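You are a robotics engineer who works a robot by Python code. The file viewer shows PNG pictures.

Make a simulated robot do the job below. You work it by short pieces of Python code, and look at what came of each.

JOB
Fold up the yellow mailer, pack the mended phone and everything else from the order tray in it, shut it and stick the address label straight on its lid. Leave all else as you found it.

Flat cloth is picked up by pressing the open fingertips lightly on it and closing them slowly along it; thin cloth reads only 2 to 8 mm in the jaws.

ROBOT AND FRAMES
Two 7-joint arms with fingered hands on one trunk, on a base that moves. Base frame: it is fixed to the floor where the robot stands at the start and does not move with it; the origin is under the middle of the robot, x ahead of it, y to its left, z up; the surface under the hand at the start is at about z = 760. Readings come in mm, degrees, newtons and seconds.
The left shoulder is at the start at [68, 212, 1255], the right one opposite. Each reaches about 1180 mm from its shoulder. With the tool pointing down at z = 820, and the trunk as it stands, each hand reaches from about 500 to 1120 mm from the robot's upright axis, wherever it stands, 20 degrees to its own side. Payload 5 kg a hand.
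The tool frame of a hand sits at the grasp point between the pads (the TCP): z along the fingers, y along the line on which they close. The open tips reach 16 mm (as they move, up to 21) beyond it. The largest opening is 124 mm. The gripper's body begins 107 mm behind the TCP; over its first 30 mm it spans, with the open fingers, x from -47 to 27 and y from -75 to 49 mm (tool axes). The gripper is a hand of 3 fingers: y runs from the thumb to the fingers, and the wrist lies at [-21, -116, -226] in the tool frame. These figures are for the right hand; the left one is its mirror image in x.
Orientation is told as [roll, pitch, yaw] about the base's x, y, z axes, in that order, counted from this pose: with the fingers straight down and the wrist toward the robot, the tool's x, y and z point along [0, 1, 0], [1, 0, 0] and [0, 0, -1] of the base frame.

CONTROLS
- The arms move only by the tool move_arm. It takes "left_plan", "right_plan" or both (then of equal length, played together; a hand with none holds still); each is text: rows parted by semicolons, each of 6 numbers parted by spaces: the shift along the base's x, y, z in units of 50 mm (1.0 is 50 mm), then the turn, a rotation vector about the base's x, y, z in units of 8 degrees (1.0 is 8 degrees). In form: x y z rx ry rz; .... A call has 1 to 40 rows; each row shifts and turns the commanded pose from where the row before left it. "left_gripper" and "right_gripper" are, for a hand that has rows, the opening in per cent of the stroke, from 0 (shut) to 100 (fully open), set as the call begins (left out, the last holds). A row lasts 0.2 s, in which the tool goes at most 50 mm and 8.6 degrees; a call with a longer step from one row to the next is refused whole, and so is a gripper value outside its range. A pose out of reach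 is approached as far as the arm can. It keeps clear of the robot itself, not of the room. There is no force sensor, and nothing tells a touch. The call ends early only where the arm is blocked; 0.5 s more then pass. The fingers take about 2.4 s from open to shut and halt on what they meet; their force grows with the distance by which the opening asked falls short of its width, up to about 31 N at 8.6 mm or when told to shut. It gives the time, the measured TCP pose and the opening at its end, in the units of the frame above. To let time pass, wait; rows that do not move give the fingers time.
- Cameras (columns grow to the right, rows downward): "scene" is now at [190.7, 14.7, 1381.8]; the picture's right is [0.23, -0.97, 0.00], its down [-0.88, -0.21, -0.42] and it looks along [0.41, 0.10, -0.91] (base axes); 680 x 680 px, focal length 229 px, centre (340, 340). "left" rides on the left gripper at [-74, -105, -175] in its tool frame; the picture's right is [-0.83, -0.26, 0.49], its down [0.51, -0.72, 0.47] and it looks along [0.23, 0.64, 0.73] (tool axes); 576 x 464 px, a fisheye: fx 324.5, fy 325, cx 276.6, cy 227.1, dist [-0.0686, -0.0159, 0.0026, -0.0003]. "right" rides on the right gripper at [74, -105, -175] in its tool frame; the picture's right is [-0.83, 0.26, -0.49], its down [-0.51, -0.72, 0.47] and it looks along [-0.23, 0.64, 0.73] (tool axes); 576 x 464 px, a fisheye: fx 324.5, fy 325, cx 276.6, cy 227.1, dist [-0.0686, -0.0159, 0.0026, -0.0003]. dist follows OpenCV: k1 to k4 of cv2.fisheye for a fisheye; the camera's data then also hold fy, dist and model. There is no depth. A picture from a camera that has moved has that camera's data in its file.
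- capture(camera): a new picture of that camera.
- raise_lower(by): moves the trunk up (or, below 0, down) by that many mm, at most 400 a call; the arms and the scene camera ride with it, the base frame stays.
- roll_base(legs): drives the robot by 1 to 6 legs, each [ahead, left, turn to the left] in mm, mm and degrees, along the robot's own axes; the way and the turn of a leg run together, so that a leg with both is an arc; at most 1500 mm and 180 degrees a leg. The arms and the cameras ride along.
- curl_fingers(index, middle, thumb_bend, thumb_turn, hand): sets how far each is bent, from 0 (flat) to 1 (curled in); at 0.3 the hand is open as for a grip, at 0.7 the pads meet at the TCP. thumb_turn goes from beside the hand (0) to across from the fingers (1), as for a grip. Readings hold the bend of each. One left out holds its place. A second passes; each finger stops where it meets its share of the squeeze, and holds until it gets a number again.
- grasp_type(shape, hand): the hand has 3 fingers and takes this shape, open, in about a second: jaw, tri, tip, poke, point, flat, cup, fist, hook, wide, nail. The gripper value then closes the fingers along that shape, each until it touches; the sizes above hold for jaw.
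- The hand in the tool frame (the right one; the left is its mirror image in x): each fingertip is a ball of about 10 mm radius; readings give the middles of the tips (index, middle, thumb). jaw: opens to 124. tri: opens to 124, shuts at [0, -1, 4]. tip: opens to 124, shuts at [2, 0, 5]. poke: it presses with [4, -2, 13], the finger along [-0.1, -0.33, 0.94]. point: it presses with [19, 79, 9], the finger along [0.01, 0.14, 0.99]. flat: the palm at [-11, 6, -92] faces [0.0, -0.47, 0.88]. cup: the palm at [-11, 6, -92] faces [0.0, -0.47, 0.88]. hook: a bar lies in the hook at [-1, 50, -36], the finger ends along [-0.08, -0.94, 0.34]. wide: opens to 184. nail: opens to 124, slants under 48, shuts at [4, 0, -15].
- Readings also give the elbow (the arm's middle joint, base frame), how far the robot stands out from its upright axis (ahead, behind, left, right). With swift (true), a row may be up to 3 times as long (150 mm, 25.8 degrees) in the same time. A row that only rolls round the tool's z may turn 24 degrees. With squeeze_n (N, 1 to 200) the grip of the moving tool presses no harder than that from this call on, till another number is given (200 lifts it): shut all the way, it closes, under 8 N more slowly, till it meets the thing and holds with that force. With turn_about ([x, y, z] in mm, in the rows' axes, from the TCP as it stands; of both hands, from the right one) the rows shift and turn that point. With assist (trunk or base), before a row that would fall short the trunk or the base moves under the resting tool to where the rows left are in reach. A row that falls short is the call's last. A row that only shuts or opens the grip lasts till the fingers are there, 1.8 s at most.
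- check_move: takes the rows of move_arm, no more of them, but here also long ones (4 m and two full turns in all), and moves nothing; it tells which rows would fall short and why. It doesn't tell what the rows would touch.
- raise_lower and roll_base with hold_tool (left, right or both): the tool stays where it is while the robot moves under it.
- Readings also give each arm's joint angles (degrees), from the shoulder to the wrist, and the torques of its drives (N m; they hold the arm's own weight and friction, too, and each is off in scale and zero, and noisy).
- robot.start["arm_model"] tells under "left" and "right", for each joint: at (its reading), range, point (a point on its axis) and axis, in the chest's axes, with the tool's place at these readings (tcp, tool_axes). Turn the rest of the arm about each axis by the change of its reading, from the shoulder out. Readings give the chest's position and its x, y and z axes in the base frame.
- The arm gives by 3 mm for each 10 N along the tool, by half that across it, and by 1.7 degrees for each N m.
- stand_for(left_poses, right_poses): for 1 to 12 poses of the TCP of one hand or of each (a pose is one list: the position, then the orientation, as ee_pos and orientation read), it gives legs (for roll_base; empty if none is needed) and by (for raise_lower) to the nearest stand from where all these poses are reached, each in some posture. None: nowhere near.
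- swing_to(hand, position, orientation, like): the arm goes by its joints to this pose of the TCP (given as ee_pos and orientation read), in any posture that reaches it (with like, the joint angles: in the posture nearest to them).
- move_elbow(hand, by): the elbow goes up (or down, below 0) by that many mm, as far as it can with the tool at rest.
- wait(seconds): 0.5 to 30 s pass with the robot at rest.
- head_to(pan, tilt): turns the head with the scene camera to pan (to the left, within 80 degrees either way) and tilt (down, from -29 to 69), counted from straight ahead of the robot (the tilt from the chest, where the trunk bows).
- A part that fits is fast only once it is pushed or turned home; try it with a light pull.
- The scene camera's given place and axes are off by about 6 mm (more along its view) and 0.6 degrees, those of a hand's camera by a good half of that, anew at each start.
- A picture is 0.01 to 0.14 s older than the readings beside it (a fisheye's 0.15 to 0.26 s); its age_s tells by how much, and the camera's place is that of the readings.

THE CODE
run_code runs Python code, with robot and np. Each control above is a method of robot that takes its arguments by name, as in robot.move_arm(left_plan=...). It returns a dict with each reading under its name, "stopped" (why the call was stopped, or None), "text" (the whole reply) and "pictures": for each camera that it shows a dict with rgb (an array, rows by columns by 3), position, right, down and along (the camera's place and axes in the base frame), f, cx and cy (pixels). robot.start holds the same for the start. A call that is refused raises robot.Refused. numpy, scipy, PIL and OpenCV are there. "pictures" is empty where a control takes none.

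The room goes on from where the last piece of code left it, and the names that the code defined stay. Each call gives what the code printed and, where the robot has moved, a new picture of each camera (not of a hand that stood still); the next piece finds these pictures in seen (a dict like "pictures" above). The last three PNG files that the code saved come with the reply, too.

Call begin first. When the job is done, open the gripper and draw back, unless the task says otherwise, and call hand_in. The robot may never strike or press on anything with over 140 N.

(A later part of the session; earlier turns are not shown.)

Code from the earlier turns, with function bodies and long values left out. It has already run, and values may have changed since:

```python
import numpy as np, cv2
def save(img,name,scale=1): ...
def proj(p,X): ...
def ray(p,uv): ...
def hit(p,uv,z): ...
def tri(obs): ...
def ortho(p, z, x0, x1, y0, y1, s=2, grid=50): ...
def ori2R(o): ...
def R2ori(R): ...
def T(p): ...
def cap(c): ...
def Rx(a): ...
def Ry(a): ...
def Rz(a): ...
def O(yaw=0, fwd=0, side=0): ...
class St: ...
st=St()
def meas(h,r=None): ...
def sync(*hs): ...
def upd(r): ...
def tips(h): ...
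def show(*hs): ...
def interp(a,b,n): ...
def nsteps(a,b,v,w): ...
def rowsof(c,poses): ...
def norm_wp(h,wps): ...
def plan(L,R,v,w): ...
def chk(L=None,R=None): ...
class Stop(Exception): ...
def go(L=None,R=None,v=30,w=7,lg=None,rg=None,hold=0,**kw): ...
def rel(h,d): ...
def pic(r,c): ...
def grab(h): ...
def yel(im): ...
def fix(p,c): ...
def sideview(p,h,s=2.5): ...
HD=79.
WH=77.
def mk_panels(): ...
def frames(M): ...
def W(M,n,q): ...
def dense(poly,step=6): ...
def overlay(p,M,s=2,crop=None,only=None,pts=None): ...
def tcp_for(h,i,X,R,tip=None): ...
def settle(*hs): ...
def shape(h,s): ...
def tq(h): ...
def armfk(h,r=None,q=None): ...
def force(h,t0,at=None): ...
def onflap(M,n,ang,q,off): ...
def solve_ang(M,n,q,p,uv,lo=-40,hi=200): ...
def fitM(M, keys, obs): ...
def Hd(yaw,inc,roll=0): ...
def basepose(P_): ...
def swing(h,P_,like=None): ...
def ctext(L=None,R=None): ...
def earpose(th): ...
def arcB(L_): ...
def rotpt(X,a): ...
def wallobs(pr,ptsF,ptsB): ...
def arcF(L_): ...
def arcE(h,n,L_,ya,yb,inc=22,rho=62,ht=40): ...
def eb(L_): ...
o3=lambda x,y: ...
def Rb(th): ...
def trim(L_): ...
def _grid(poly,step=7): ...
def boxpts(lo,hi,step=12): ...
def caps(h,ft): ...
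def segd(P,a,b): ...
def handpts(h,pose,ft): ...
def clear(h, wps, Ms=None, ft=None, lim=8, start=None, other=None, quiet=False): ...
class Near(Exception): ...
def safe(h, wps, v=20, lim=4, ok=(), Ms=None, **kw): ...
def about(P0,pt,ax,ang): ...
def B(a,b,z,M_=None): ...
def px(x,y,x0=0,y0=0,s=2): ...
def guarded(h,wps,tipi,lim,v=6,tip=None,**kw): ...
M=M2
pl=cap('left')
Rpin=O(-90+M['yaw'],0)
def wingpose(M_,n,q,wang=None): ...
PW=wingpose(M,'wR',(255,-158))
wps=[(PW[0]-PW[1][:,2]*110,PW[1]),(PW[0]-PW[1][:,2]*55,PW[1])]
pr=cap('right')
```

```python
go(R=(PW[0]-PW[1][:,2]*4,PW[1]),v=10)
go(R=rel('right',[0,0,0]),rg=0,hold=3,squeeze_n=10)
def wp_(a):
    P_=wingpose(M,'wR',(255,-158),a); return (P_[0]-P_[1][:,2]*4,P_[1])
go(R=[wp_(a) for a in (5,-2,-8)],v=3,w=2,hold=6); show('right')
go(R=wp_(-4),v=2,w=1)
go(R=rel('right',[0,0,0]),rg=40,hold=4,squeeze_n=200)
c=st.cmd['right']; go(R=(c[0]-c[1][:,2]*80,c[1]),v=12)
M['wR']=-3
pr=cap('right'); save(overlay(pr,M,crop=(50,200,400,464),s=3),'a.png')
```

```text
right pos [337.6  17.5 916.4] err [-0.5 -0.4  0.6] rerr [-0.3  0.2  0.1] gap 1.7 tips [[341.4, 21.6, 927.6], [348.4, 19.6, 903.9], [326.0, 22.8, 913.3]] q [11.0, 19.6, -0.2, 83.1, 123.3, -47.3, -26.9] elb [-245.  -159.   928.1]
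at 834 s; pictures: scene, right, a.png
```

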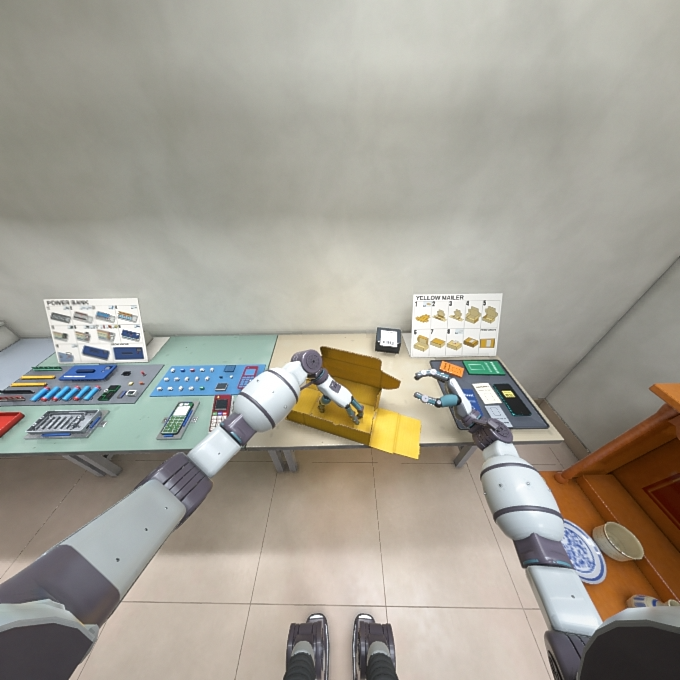

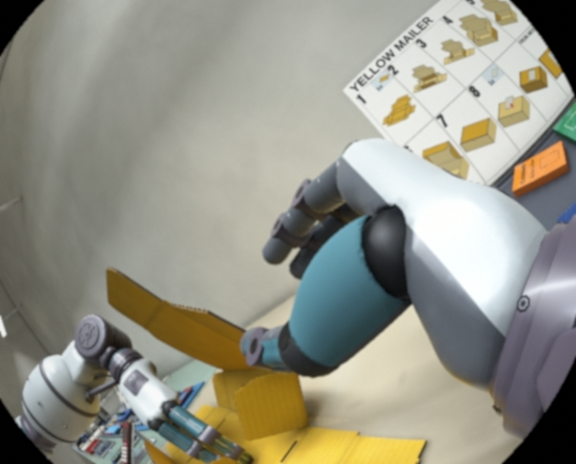

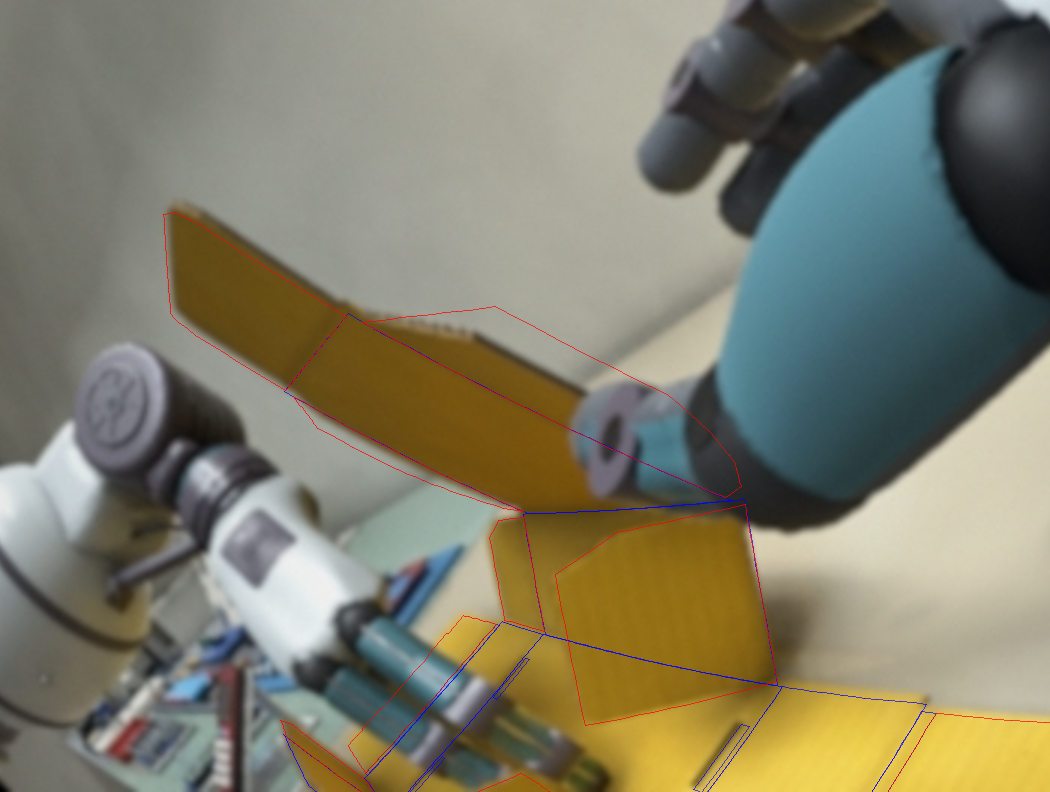

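```python
M['wR']=8
shape('right','flat'); upd(robot.wait(seconds=0.7)); tm=np.array(st.r['right_fingertips'][1])
def lid_for(th,atop=68):
    # lid angle that keeps its part at wrist height behind a=atop
    ha=HD+WH*np.cos(np.radians(th)); hz=WH*np.sin(np.radians(th))
    return min(M['lid'],np.degrees(np.arctan2(238-hz,atop-ha))-th)
def Rb(th): return Hd(100+M['yaw'],16,175-(th-48)*0.3)
def arcB(L_): return [tcp_for('right',1,onflap(M,'B',a,(136,b),o),Rb(a),tm) for a,b,o in L_]
app=[tcp_for('right',1,[380,-110,880],Hd(75,20,110),tm)]+arcB([(48,-230,-22),(48,-90,-17)])
clear('right',app); ctext(R=app)
pathB=[(a,-90,-11) for a in (48,55,62,70,78,85,90,93)]
clear('right',arcB(pathB),[dict(M,B=a,lid=lid_for(a)) for a,_,_ in pathB])
print([round(lid_for(a)) for a,_,_ in pathB])
```

```text
right near: {'B/tip1': (6, 2), 'eBR/tip1': (7, 2), 'B/f1': (6, 2), 'eBR/f1': (6, 2)}
every row is in reach
right near: {'B/f1': (0, 0), 'lid/f1': (7, 0), 'eBR/f1': (0, 0), 'B/tip1': (0, 0), 'eBR/tip1': (5, 0)}
[59, 53, 44, 33, 21, 11, 4, -1]
at 838 s; pictures: scene, right
```

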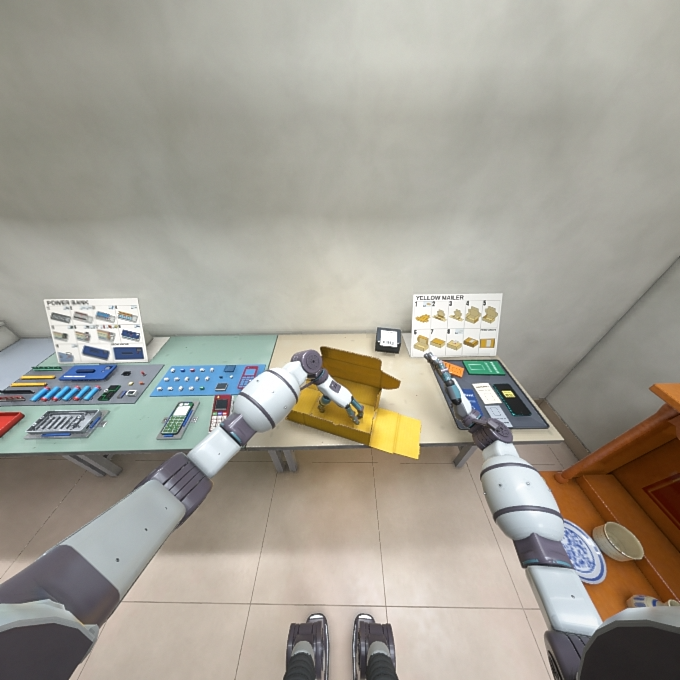

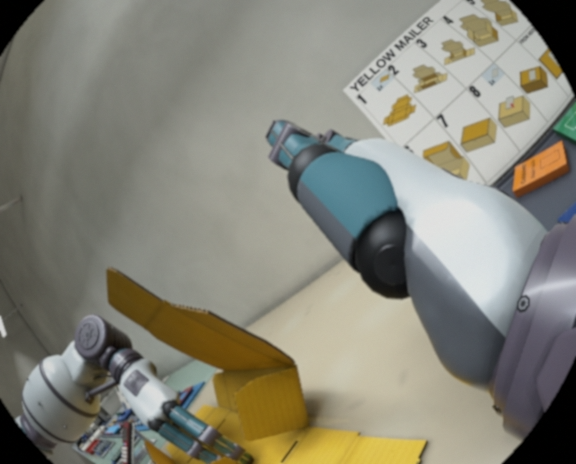

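```python
go(R=app[0],v=18)
upd(robot.move_elbow(hand='right',by=90)); settle('right'); show('right')
go(R=app[1:],v=12); settle('right'); tm=np.array(st.r['right_fingertips'][1])
ok=guarded('right',arcB(pathB),1,8,tip=tm,v=4)
M.update(B=91,lid=0)
pl=cap('left'); pr=cap('right')
save(np.hstack([overlay(pl,M,crop=(0,0,450,464)),overlay(pr,M,crop=(0,0,400,464))]),'a.png')
```

```text
right pos [ 279.4 -158.6  956.5] err [0. 0. 0.] rerr [0. 0. 0.] gap 0.2 tips [[387.3, -116.5, 914.7], [379.9, -111.3, 880.3], [382.4, -158.0, 966.1]] q [52.8, 53.5, -65.0, 55.0, 152.5, -87.6, -0.1] elb [ -79.5 -367.2 1166.3]
[ 1.2 -0.5  1.4] [ 2.2 -1.   2.1] [ 4.1 -0.1  1.8] [ 5.5 -4.1 -3.5] [ 5.6 -3.2 -2.9] [ 5.7 -2.9 -1.6] [ 5.5 -3.   1.6] [ 5.2 -2.3 -0.2]
at 860 s; pictures: scene, right, a.png
```

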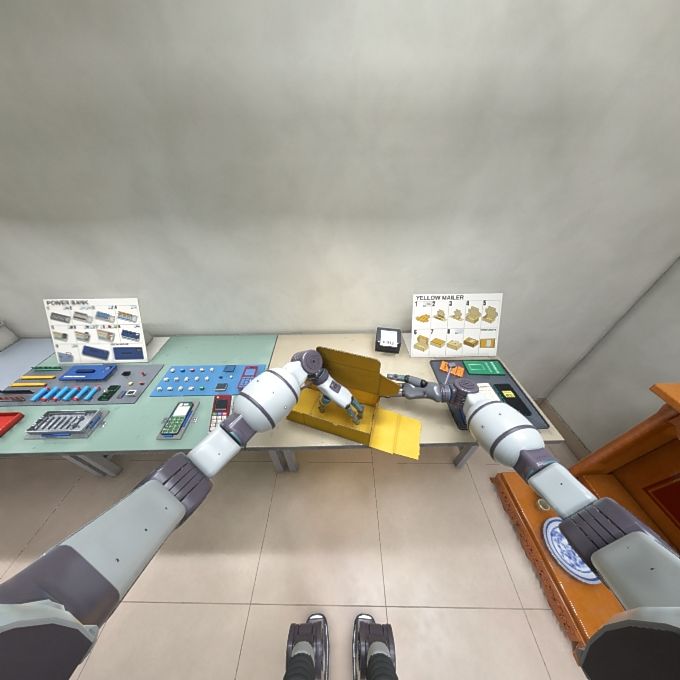

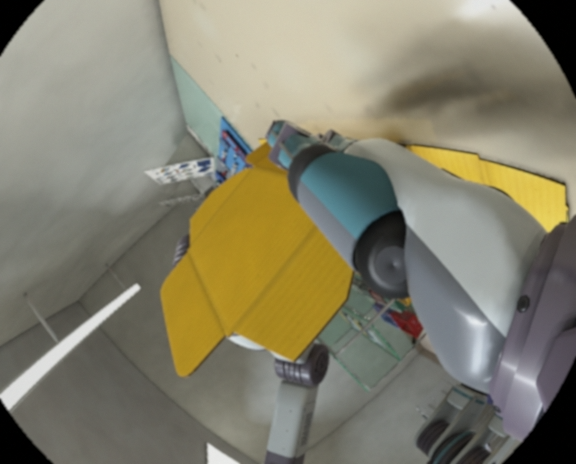

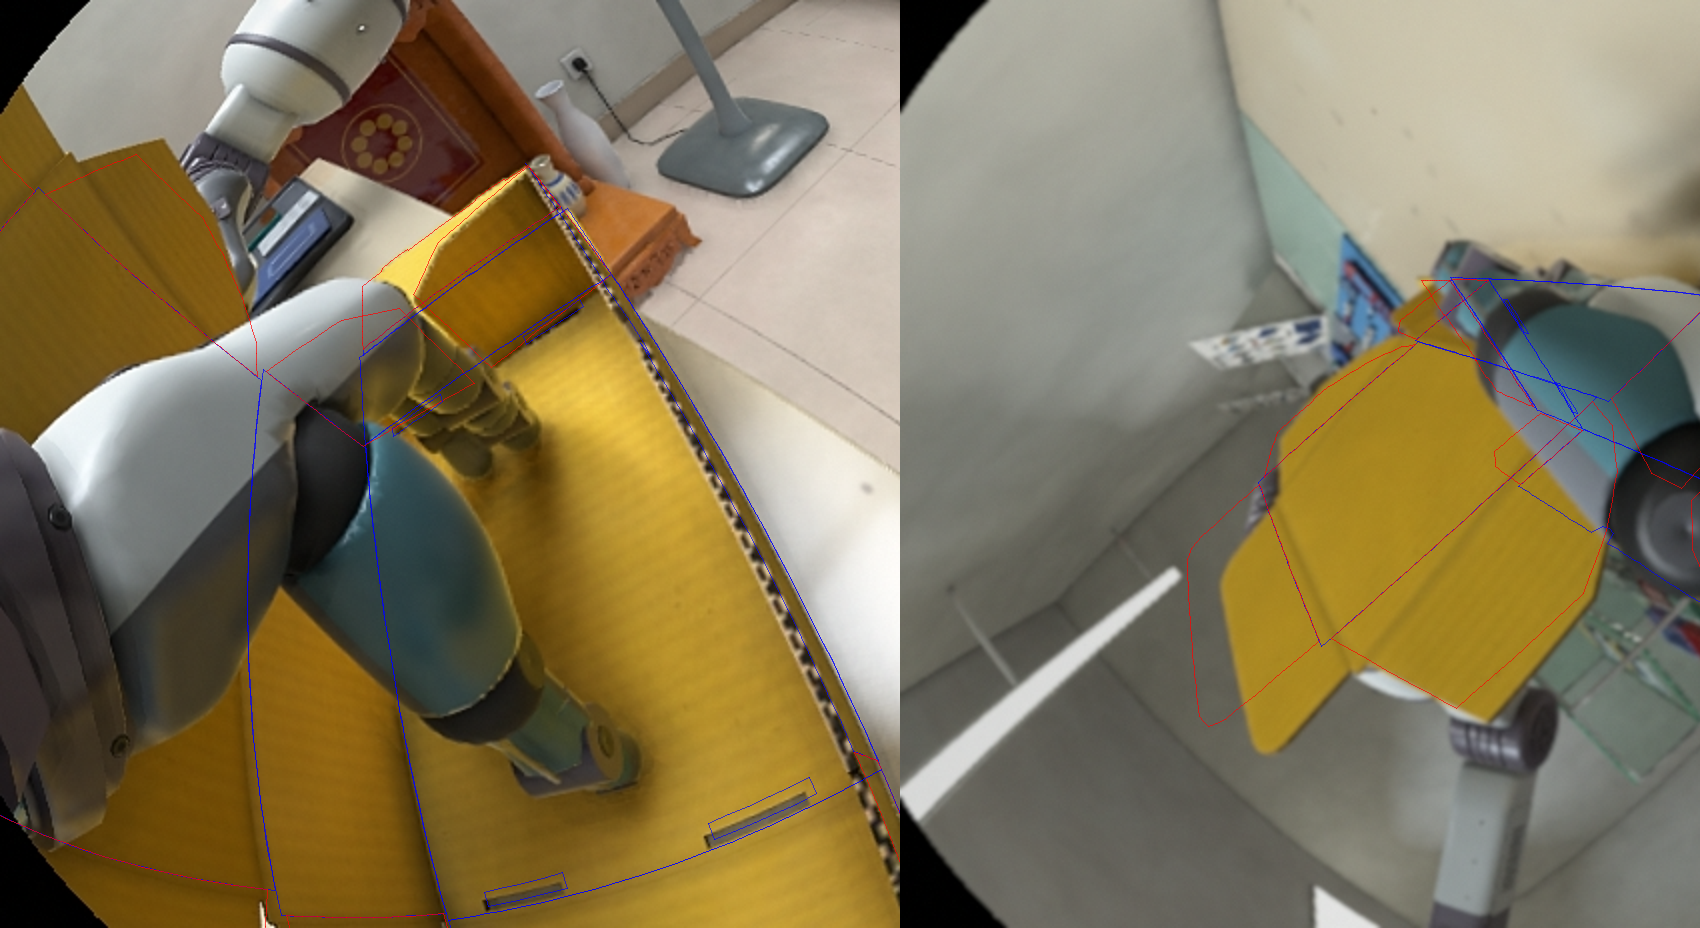

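```python
M.update(u=M['u']+1.2,v=M['v']+3.3)
ok=guarded('right',arcB([(96,-90,-11),(99,-90,-11)]),1,11,tip=tm,v=3)
go(L=(B(-3,12,778),None),v=4)
go(L=(B(30,12,778),None),v=3)
go(L=(B(30,12,768),None),v=4,hold=2)
pl=cap('left'); pr=cap('right'); ims=[overlay(pl,dict(M,lid=-5),crop=(0,0,450,464)),overlay(pr,dict(M,lid=-5),crop=(0,0,400,464))]
print(tips('right')[1]-onflap(M,'B',91,(136,-90),-11))
upd(robot.wait(seconds=30))
go(R=arcB([(a,-90,-11) for a in (93,88,83,78)]+[(75,-90,-16)]),v=1.5,hold=2)
pl=cap('left'); pr=cap('right')
save(np.hstack(ims),'a.png')
save(np.hstack([overlay(pl,dict(M,lid=-5),crop=(0,0,450,464)),overlay(pr,dict(M,lid=-5),crop=(0,0,400,464))]),'b.png')
```

```text
[ 6.7 -3.6 -0.7] [ 6.7 -5.2  1. ] 
[-6.3  1.5  2.2]
at 906 s; pictures: scene, right, left, a.png, b.png
```

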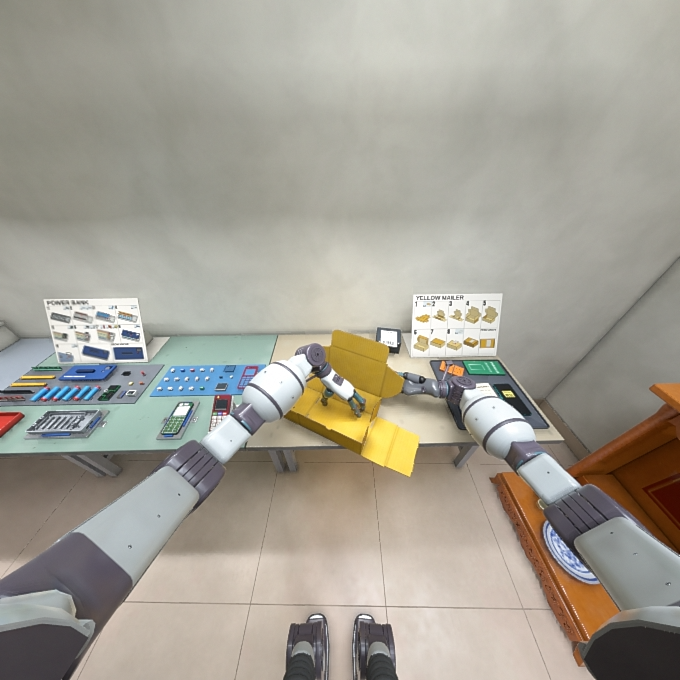

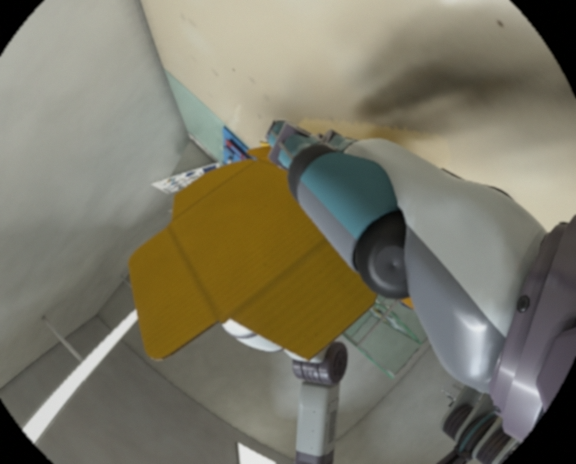

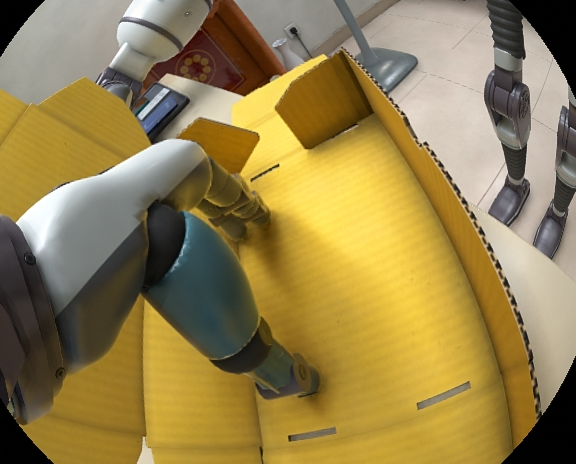

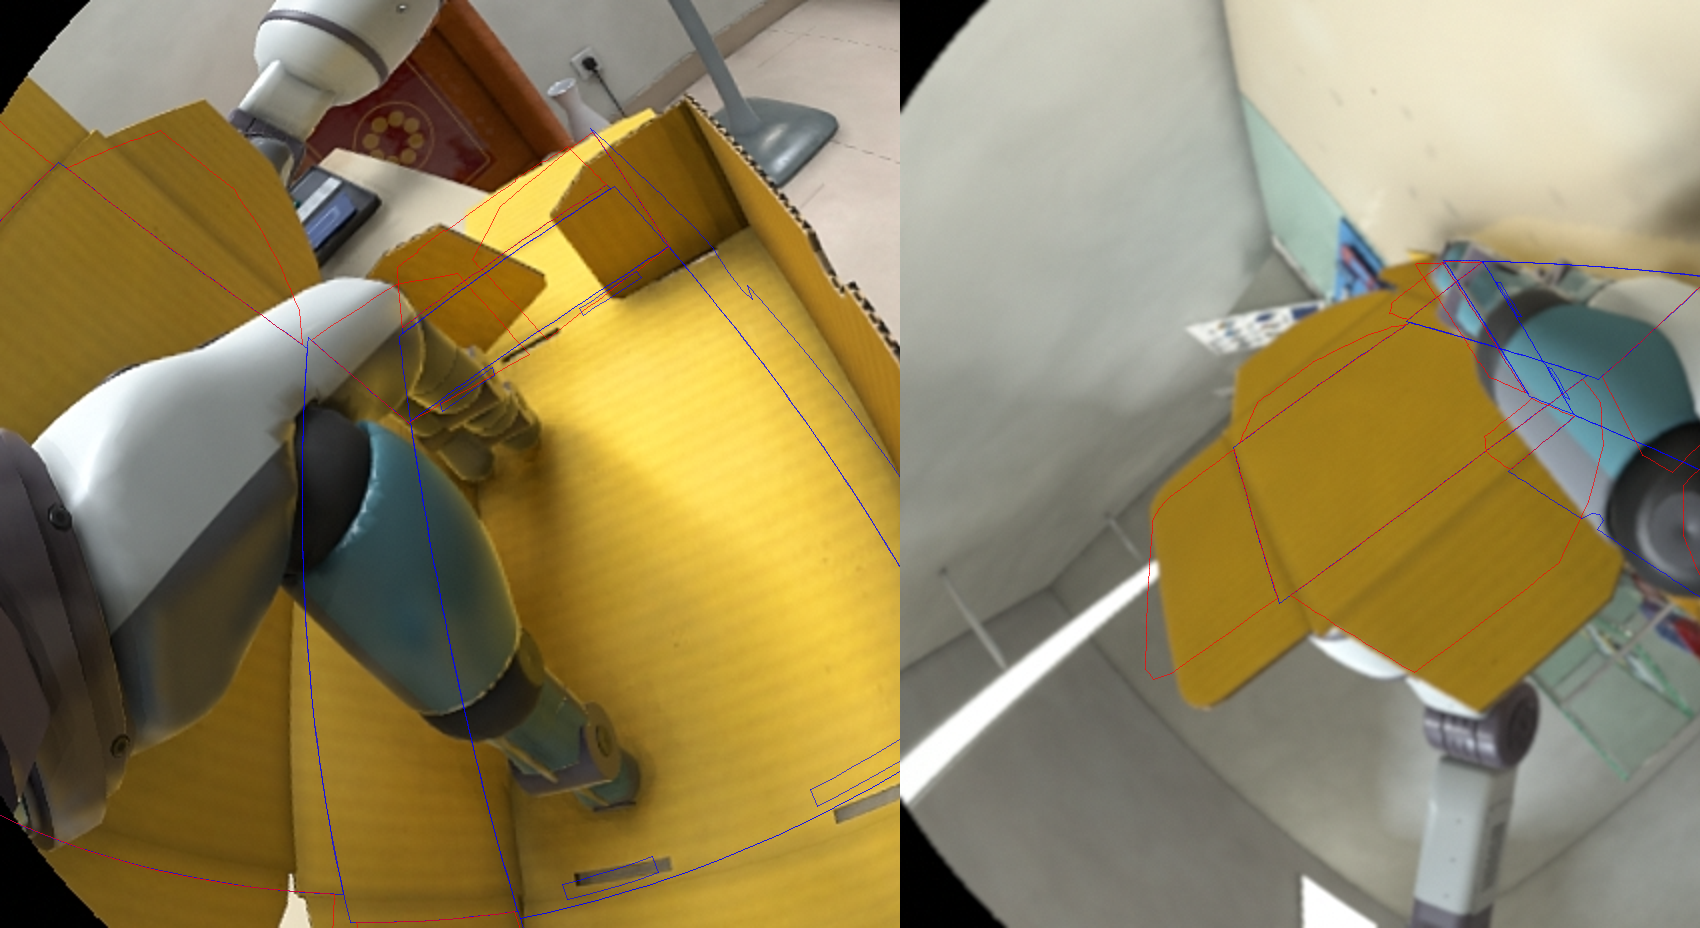

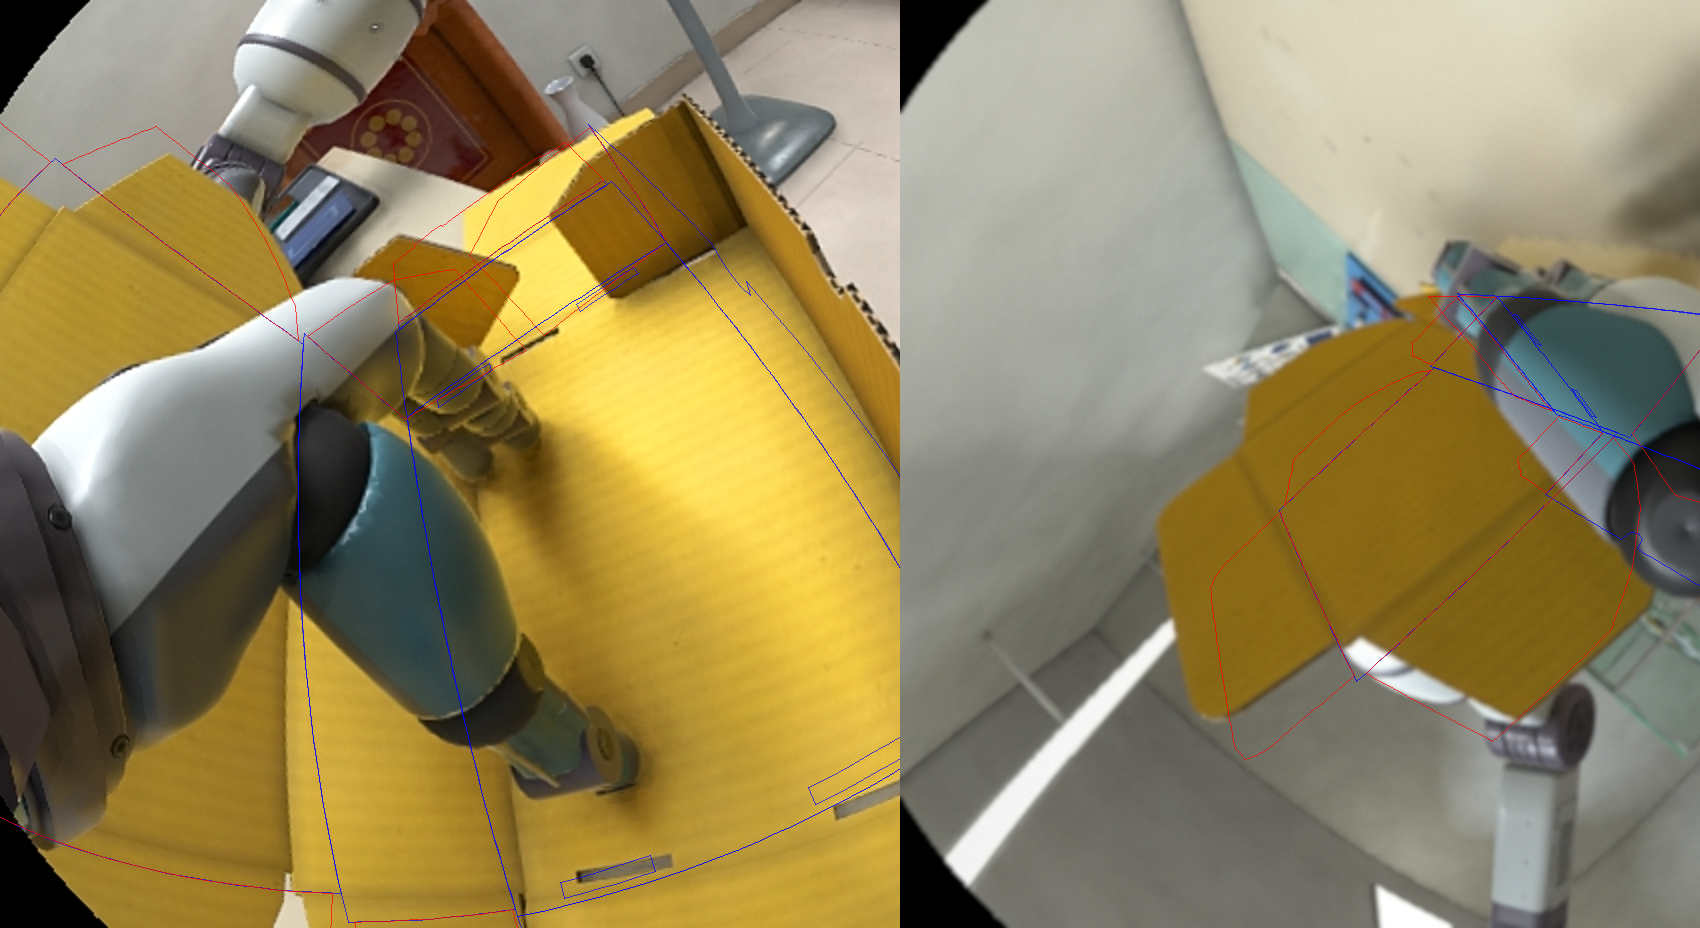

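```python
M.update(yaw=-27,u=270,v=215,B=52,lid=26)
fitM(M,['u','v','yaw','F','B','lid','wR','eBR','eFR'],[(pl,'base',(59,-117),px(503,361)),(pl,'base',(26,-117),px(558,331)),(pl,'base',(59,117),px(578,878)),(pl,'base',(26,117),px(671,861)),(pl,'base',(-26,117),px(835,813)),(pl,'F',(-156,-120),px(684,96)),(pl,'F',(-156,10),px(851,287)),(pl,'eFR',(-81,-194),px(615,298)),(pl,'eBR',(81,-194),px(519,270)),(pl,'eBR',(140,-194),px(402,235)),(pl,'B',(156,120),px(290,893)),(pl,'lid',(310,-111.5),px(62,207)),(pl,'wR',(280,-180.5),px(168,154)),(pr,'wR',(280,-180.5),px(1515-900,718)),(pr,'tuck',(379,-102),px(1210-900,718)),(pr,'tuck',(379,102),px(1158-900,515))])
safe('right',[rel('right',Rz(M['yaw'])@[15,-20,0]),rel('right',Rz(M['yaw'])@[25,-170,20])],v=12,lim=0,ok=('tip1','f1'))
go(L=rel('left',[0,0,11]),v=4)
Rpin=O(-90+M['yaw'],0)
safe('left',[rel('left',Rz(M['yaw'])@[-8,0,12]),(B(12,35,795),Rpin)],v=8,lim=0,ok=('tip',))
go(L=[(B(12,35,781),None),(B(12,35,767),None)],v=6,hold=1)
safe('right',[tcp_for('right',1,[290,-90,900],Hd(60,25,100),tm),([230,-60,900],O(45,10))],v=18)
shape('right','jaw'); upd(robot.wait(seconds=1)); shape('right','poke'); upd(robot.wait(seconds=1.5)); settle('right'); print(st.r['right_fingertips'])
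pl=cap('left'); pr=cap('right')
save(np.hstack([overlay(pl,M,crop=(0,0,450,464)),overlay(pr,M,crop=(0,0,400,464))]),'b.png')
```

```text
{'u': 269.3, 'v': 222.0, 'yaw': -26.7, 'F': 91.5, 'B': 57.0, 'lid': 21.0, 'wR': 6.9, 'eBR': 97.2, 'eFR': 92.4} res [-1.1 -0.7  0.4 -1.6 -1.9  0.9 -0.6  1.3  1.1  1.7  0.3 -2.1 -1.8 -2.   0.6 -0.2  3.9  0.1 -3.9 -1.1  1.8  0.6 -1.2  0.3 -2.  -0.8  0.5  0.  -0.7  1.6  1.3
 -1.1]
Traceback (most recent call last):
  File "code80", line 9, in <module>
    safe('right',[tcp_for('right',1,[290,-90,900],Hd(60,25,100),tm),([230,-60,900],O(45,10))],v=18)
    ~~~~^^^^^^^^^^^^^^^^^^^^^^^^^^^^^^^^^^^^^^^^^^^^^^^^^^^^^^^^^^^^^^^^^^^^^^^^^^^^^^^^^^^^^^^^^^^
Near: {('wR', 'tip0'): (2, 1), ('wR', 'f1'): (-6, 1), ('wR', 'tip1'): (-10, 1)}
at 917 s; pictures: scene, right, left
```

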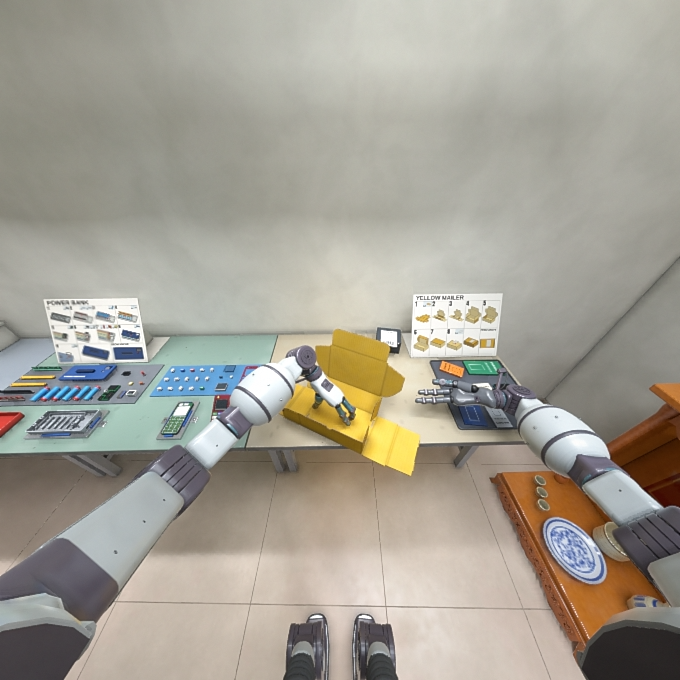

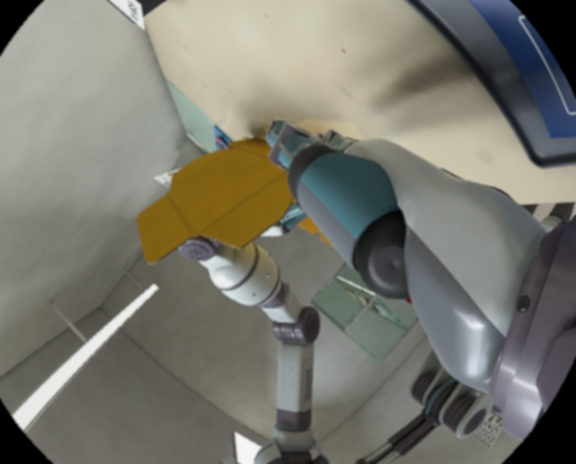

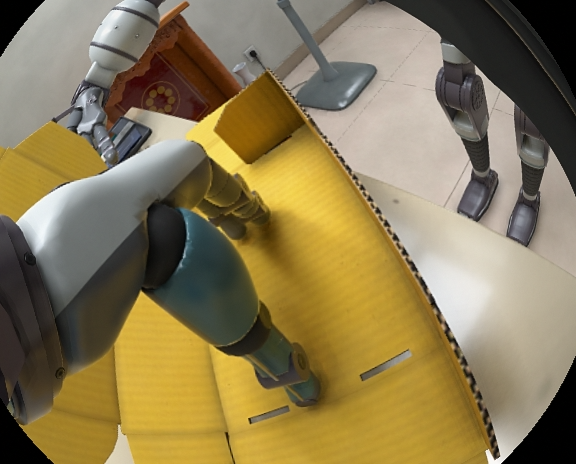

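```python
safe('right',[tcp_for('right',1,[290,-90,900],Hd(60,25,100),tm),([200,-130,900],O(45,10))],v=18)
shape('right','jaw'); upd(robot.wait(seconds=1)); shape('right','poke'); upd(robot.wait(seconds=1.5)); settle('right'); print(st.r['right_fingertips']); show()
ti=np.array(st.r['right_fingertips'][0])
Rp=O(55+M['yaw'],15); q=(108,-183)
X0=onflap(M,'eBR',M['eBR'],q,22)
app=[tcp_for('right',0,X0+[-25,-15,70],Rp,ti),tcp_for('right',0,X0,Rp,ti)]
clear('right',app); ctext(R=app)
angs=(97,85,70,55,40,25,10,0,-5)
arc=[tcp_for('right',0,onflap(M,'eBR',a,q,11),Rp,ti) for a in angs]
clear('right',arc,[dict(M,eBR=a) for a in angs])
pl=cap('left'); pr=cap('right')
save(np.hstack([overlay(pl,M,crop=(0,0,450,464)),overlay(pr,M,crop=(0,0,400,464))]),'b.png')
```

```text
[[4.6, 1.0, 3.9], [-13.3, -4.3, -57.1], [7.6, -4.6, -50.6]]
left pos [294.  247.5 777.3] err [-1.8 -0.4 10.3] rerr [-1.5 -0.3  0. ] gap 113.2 tips [[253.9, 187.9, 774.9], [276.1, 176.1, 773.2], [325.0, 308.8, 774.1]] q [42.7, 20.0, -43.1, 75.0, 74.9, -86.9, -85.4] elb [ -20.5  564.9 1017.9]
right pos [ 200.7 -128.9  900.5] err [0. 0. 0.] rerr [0. 0. 0.] gap 0.1 tips [[198.6, -124.4, 896.8], [200.2, -148.3, 956.0], [186.1, -132.9, 949.6]] q [1.5, 64.3, -12.4, 114.5, 78.8, -41.1, -27.3] elb [-294.5 -426.6 1160.1]
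right near: {'eBR/tip0': (2, 1), 'eBR/f0': (7, 1)}
every row is in reach
right near: {'eBR/f0': (1, 0), 'eBR/tip0': (0, 0), 'eBR/f1': (6, 0), 'wR/f1': (-4, 8), 'wR/palm': (-4, 8)}
at 928 s; pictures: scene, right, left, b.png
```

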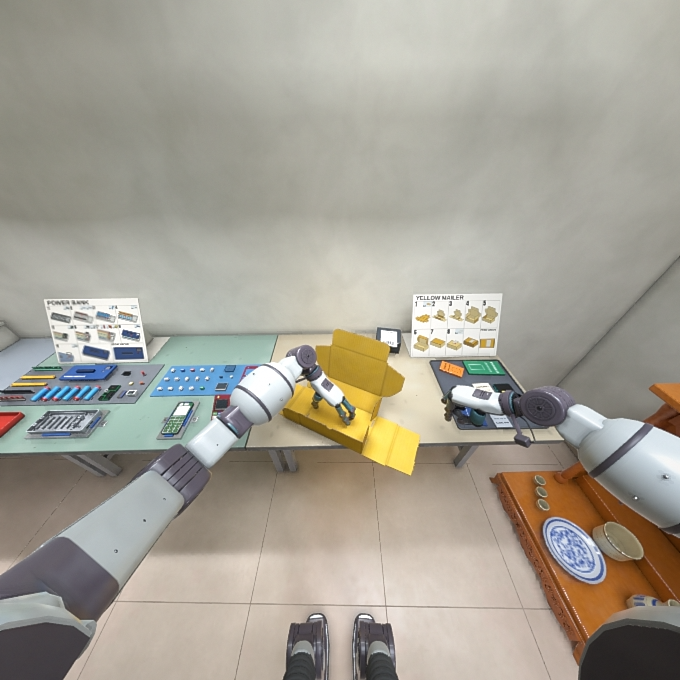

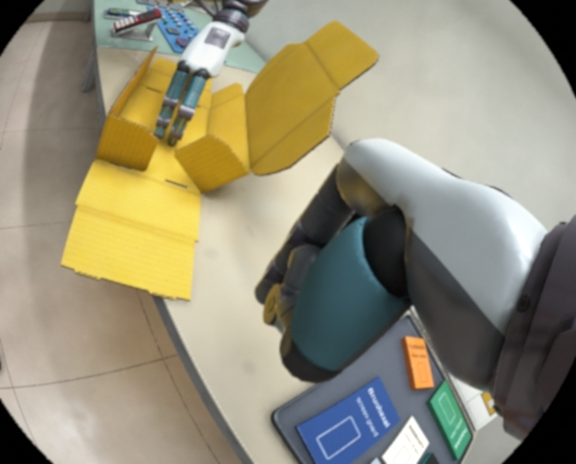

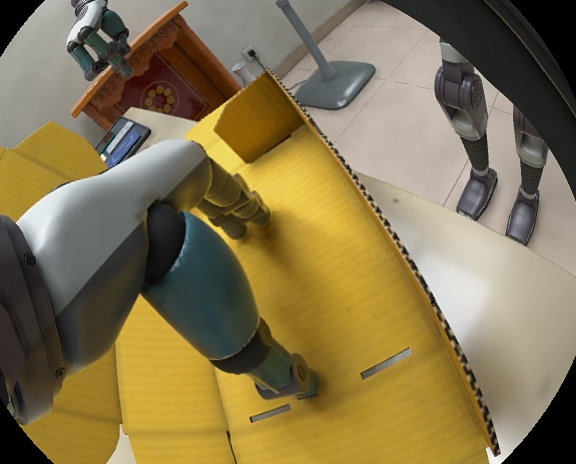

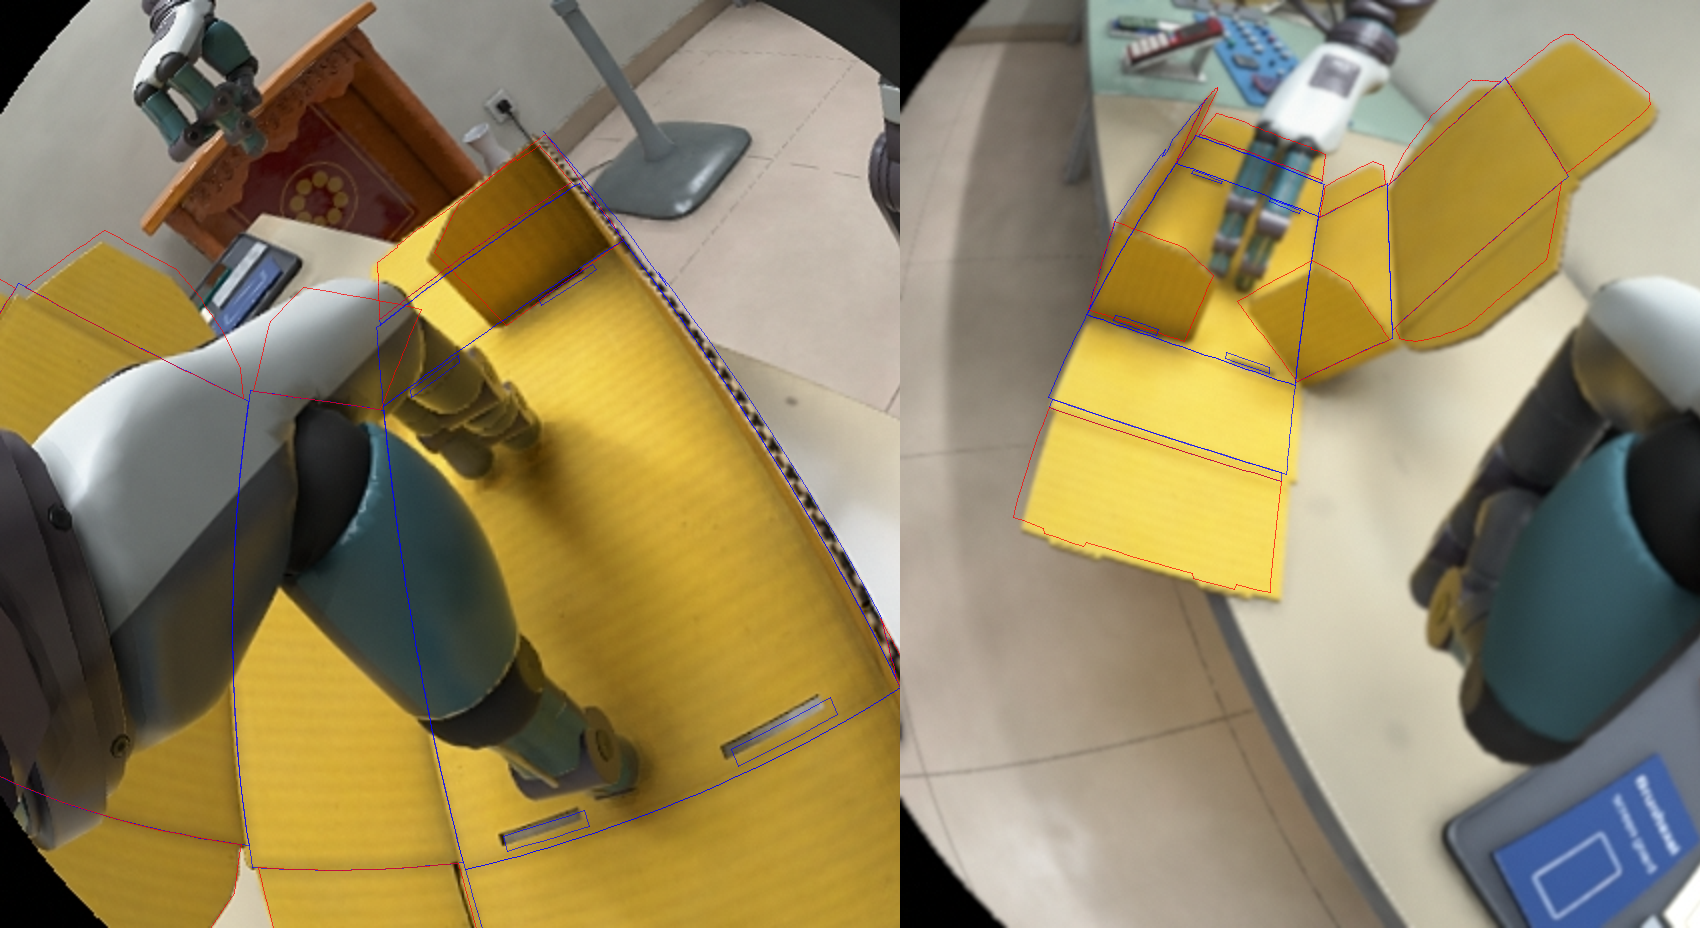

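```python
print(M)
print(st.r['text'])
ps=cap('scene'); pl=cap('left'); pr=cap('right')
save(overlay(ps,M,s=3,crop=(130,200,520,590)),'a.png',1)
save(overlay(pl,M,s=2),'b.png',1)
save(overlay(pr,M,s=2),'c.png',1)
print(ti,q,angs)
print([ (np.round(w[0]),) for w in app]); print([np.round(w[0]) for w in arc])
```

```text
{'u': 269.3, 'v': 222.0, 'yaw': -26.7, 'F': 91.5, 'eBR': 97.2, 'B': 57.0, 'eFR': 92.4, 'lid': 21.0, 'wR': 6.9, 'tuck': -0.8}
clock: 927.6
left_ee_pos: [197.4, 329.7, 777.3]
left_orientation: [0.9, -1.2, -97.7]
left_finger_gap: 113.2
left_shape: jaw
left_bend: [0.3, 0.3, 0.38, 0.97]
left_fingertips: [[-9.1, 71.2, 3.7], [16.0, 71.7, 5.9], [0.1, -68.8, 1.8]]
left_joint angles: [42.7, 20.0, -43.1, 75.0, 74.9, -86.9, -85.4]
left_joint torques: [32.4, 2.95, 1.93, 9.3, -0.71, 0.36, -0.17]
left_elbow: [-203.3, 527.4, 1017.9]
right_ee_pos: [231.7, -56.5, 900.5]
right_orientation: [0.2, -9.9, 63.8]
right_finger_gap: 0.1
right_shape: poke
right_bend: [0.71, 0.93, 1.0, 1.0]
right_fingertips: [[4.6, 1.0, 3.9], [-13.3, -4.3, -57.1], [7.6, -4.6, -50.6]]
right_joint angles: [1.5, 64.3, -12.4, 114.5, 78.8, -41.1, -27.3]
right_joint torques: [17.22, 29.69, 16.61, 7.52, 0.44, 1.2, 0.43]
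right_elbow: [-139.6, -499.2, 1160.1]
right joints allow a turn about the tool's z of: [170.0, -170.0]
trunk travel left (down, up): [-560.0, 4.0]
robot x, y, heading: [-364.5, 100.8, 18.8]
stands out: [737.0, 260.0, 449.0, 733.0]
chest position: [-379.7, 94.7, 1379.6]
chest axes: [[0.9385, 0.3202, -0.1293], [-0.3229, 0.9464, -0.0004], [0.1223, 0.0421, 0.9916]]
head pan, tilt: [0.0, 40.0]
[4.6 1.  3.9] (108, -183) (97, 85, 70, 55, 40, 25, 10, 0, -5)
[(array([244., 101., 892.]),), (array([269., 116., 822.]),)]
[array([263., 107., 823.]), array([255.,  96., 825.]), array([248.,  81., 824.]), array([245.,  65., 821.]), array([245.,  49., 816.]), array([250.,  34., 810.]), array([257.,  22., 802.]), array([264.,  15., 796.]), array([268.,  12., 793.])]
at 930 s; pictures: a.png, b.png, c.png
```

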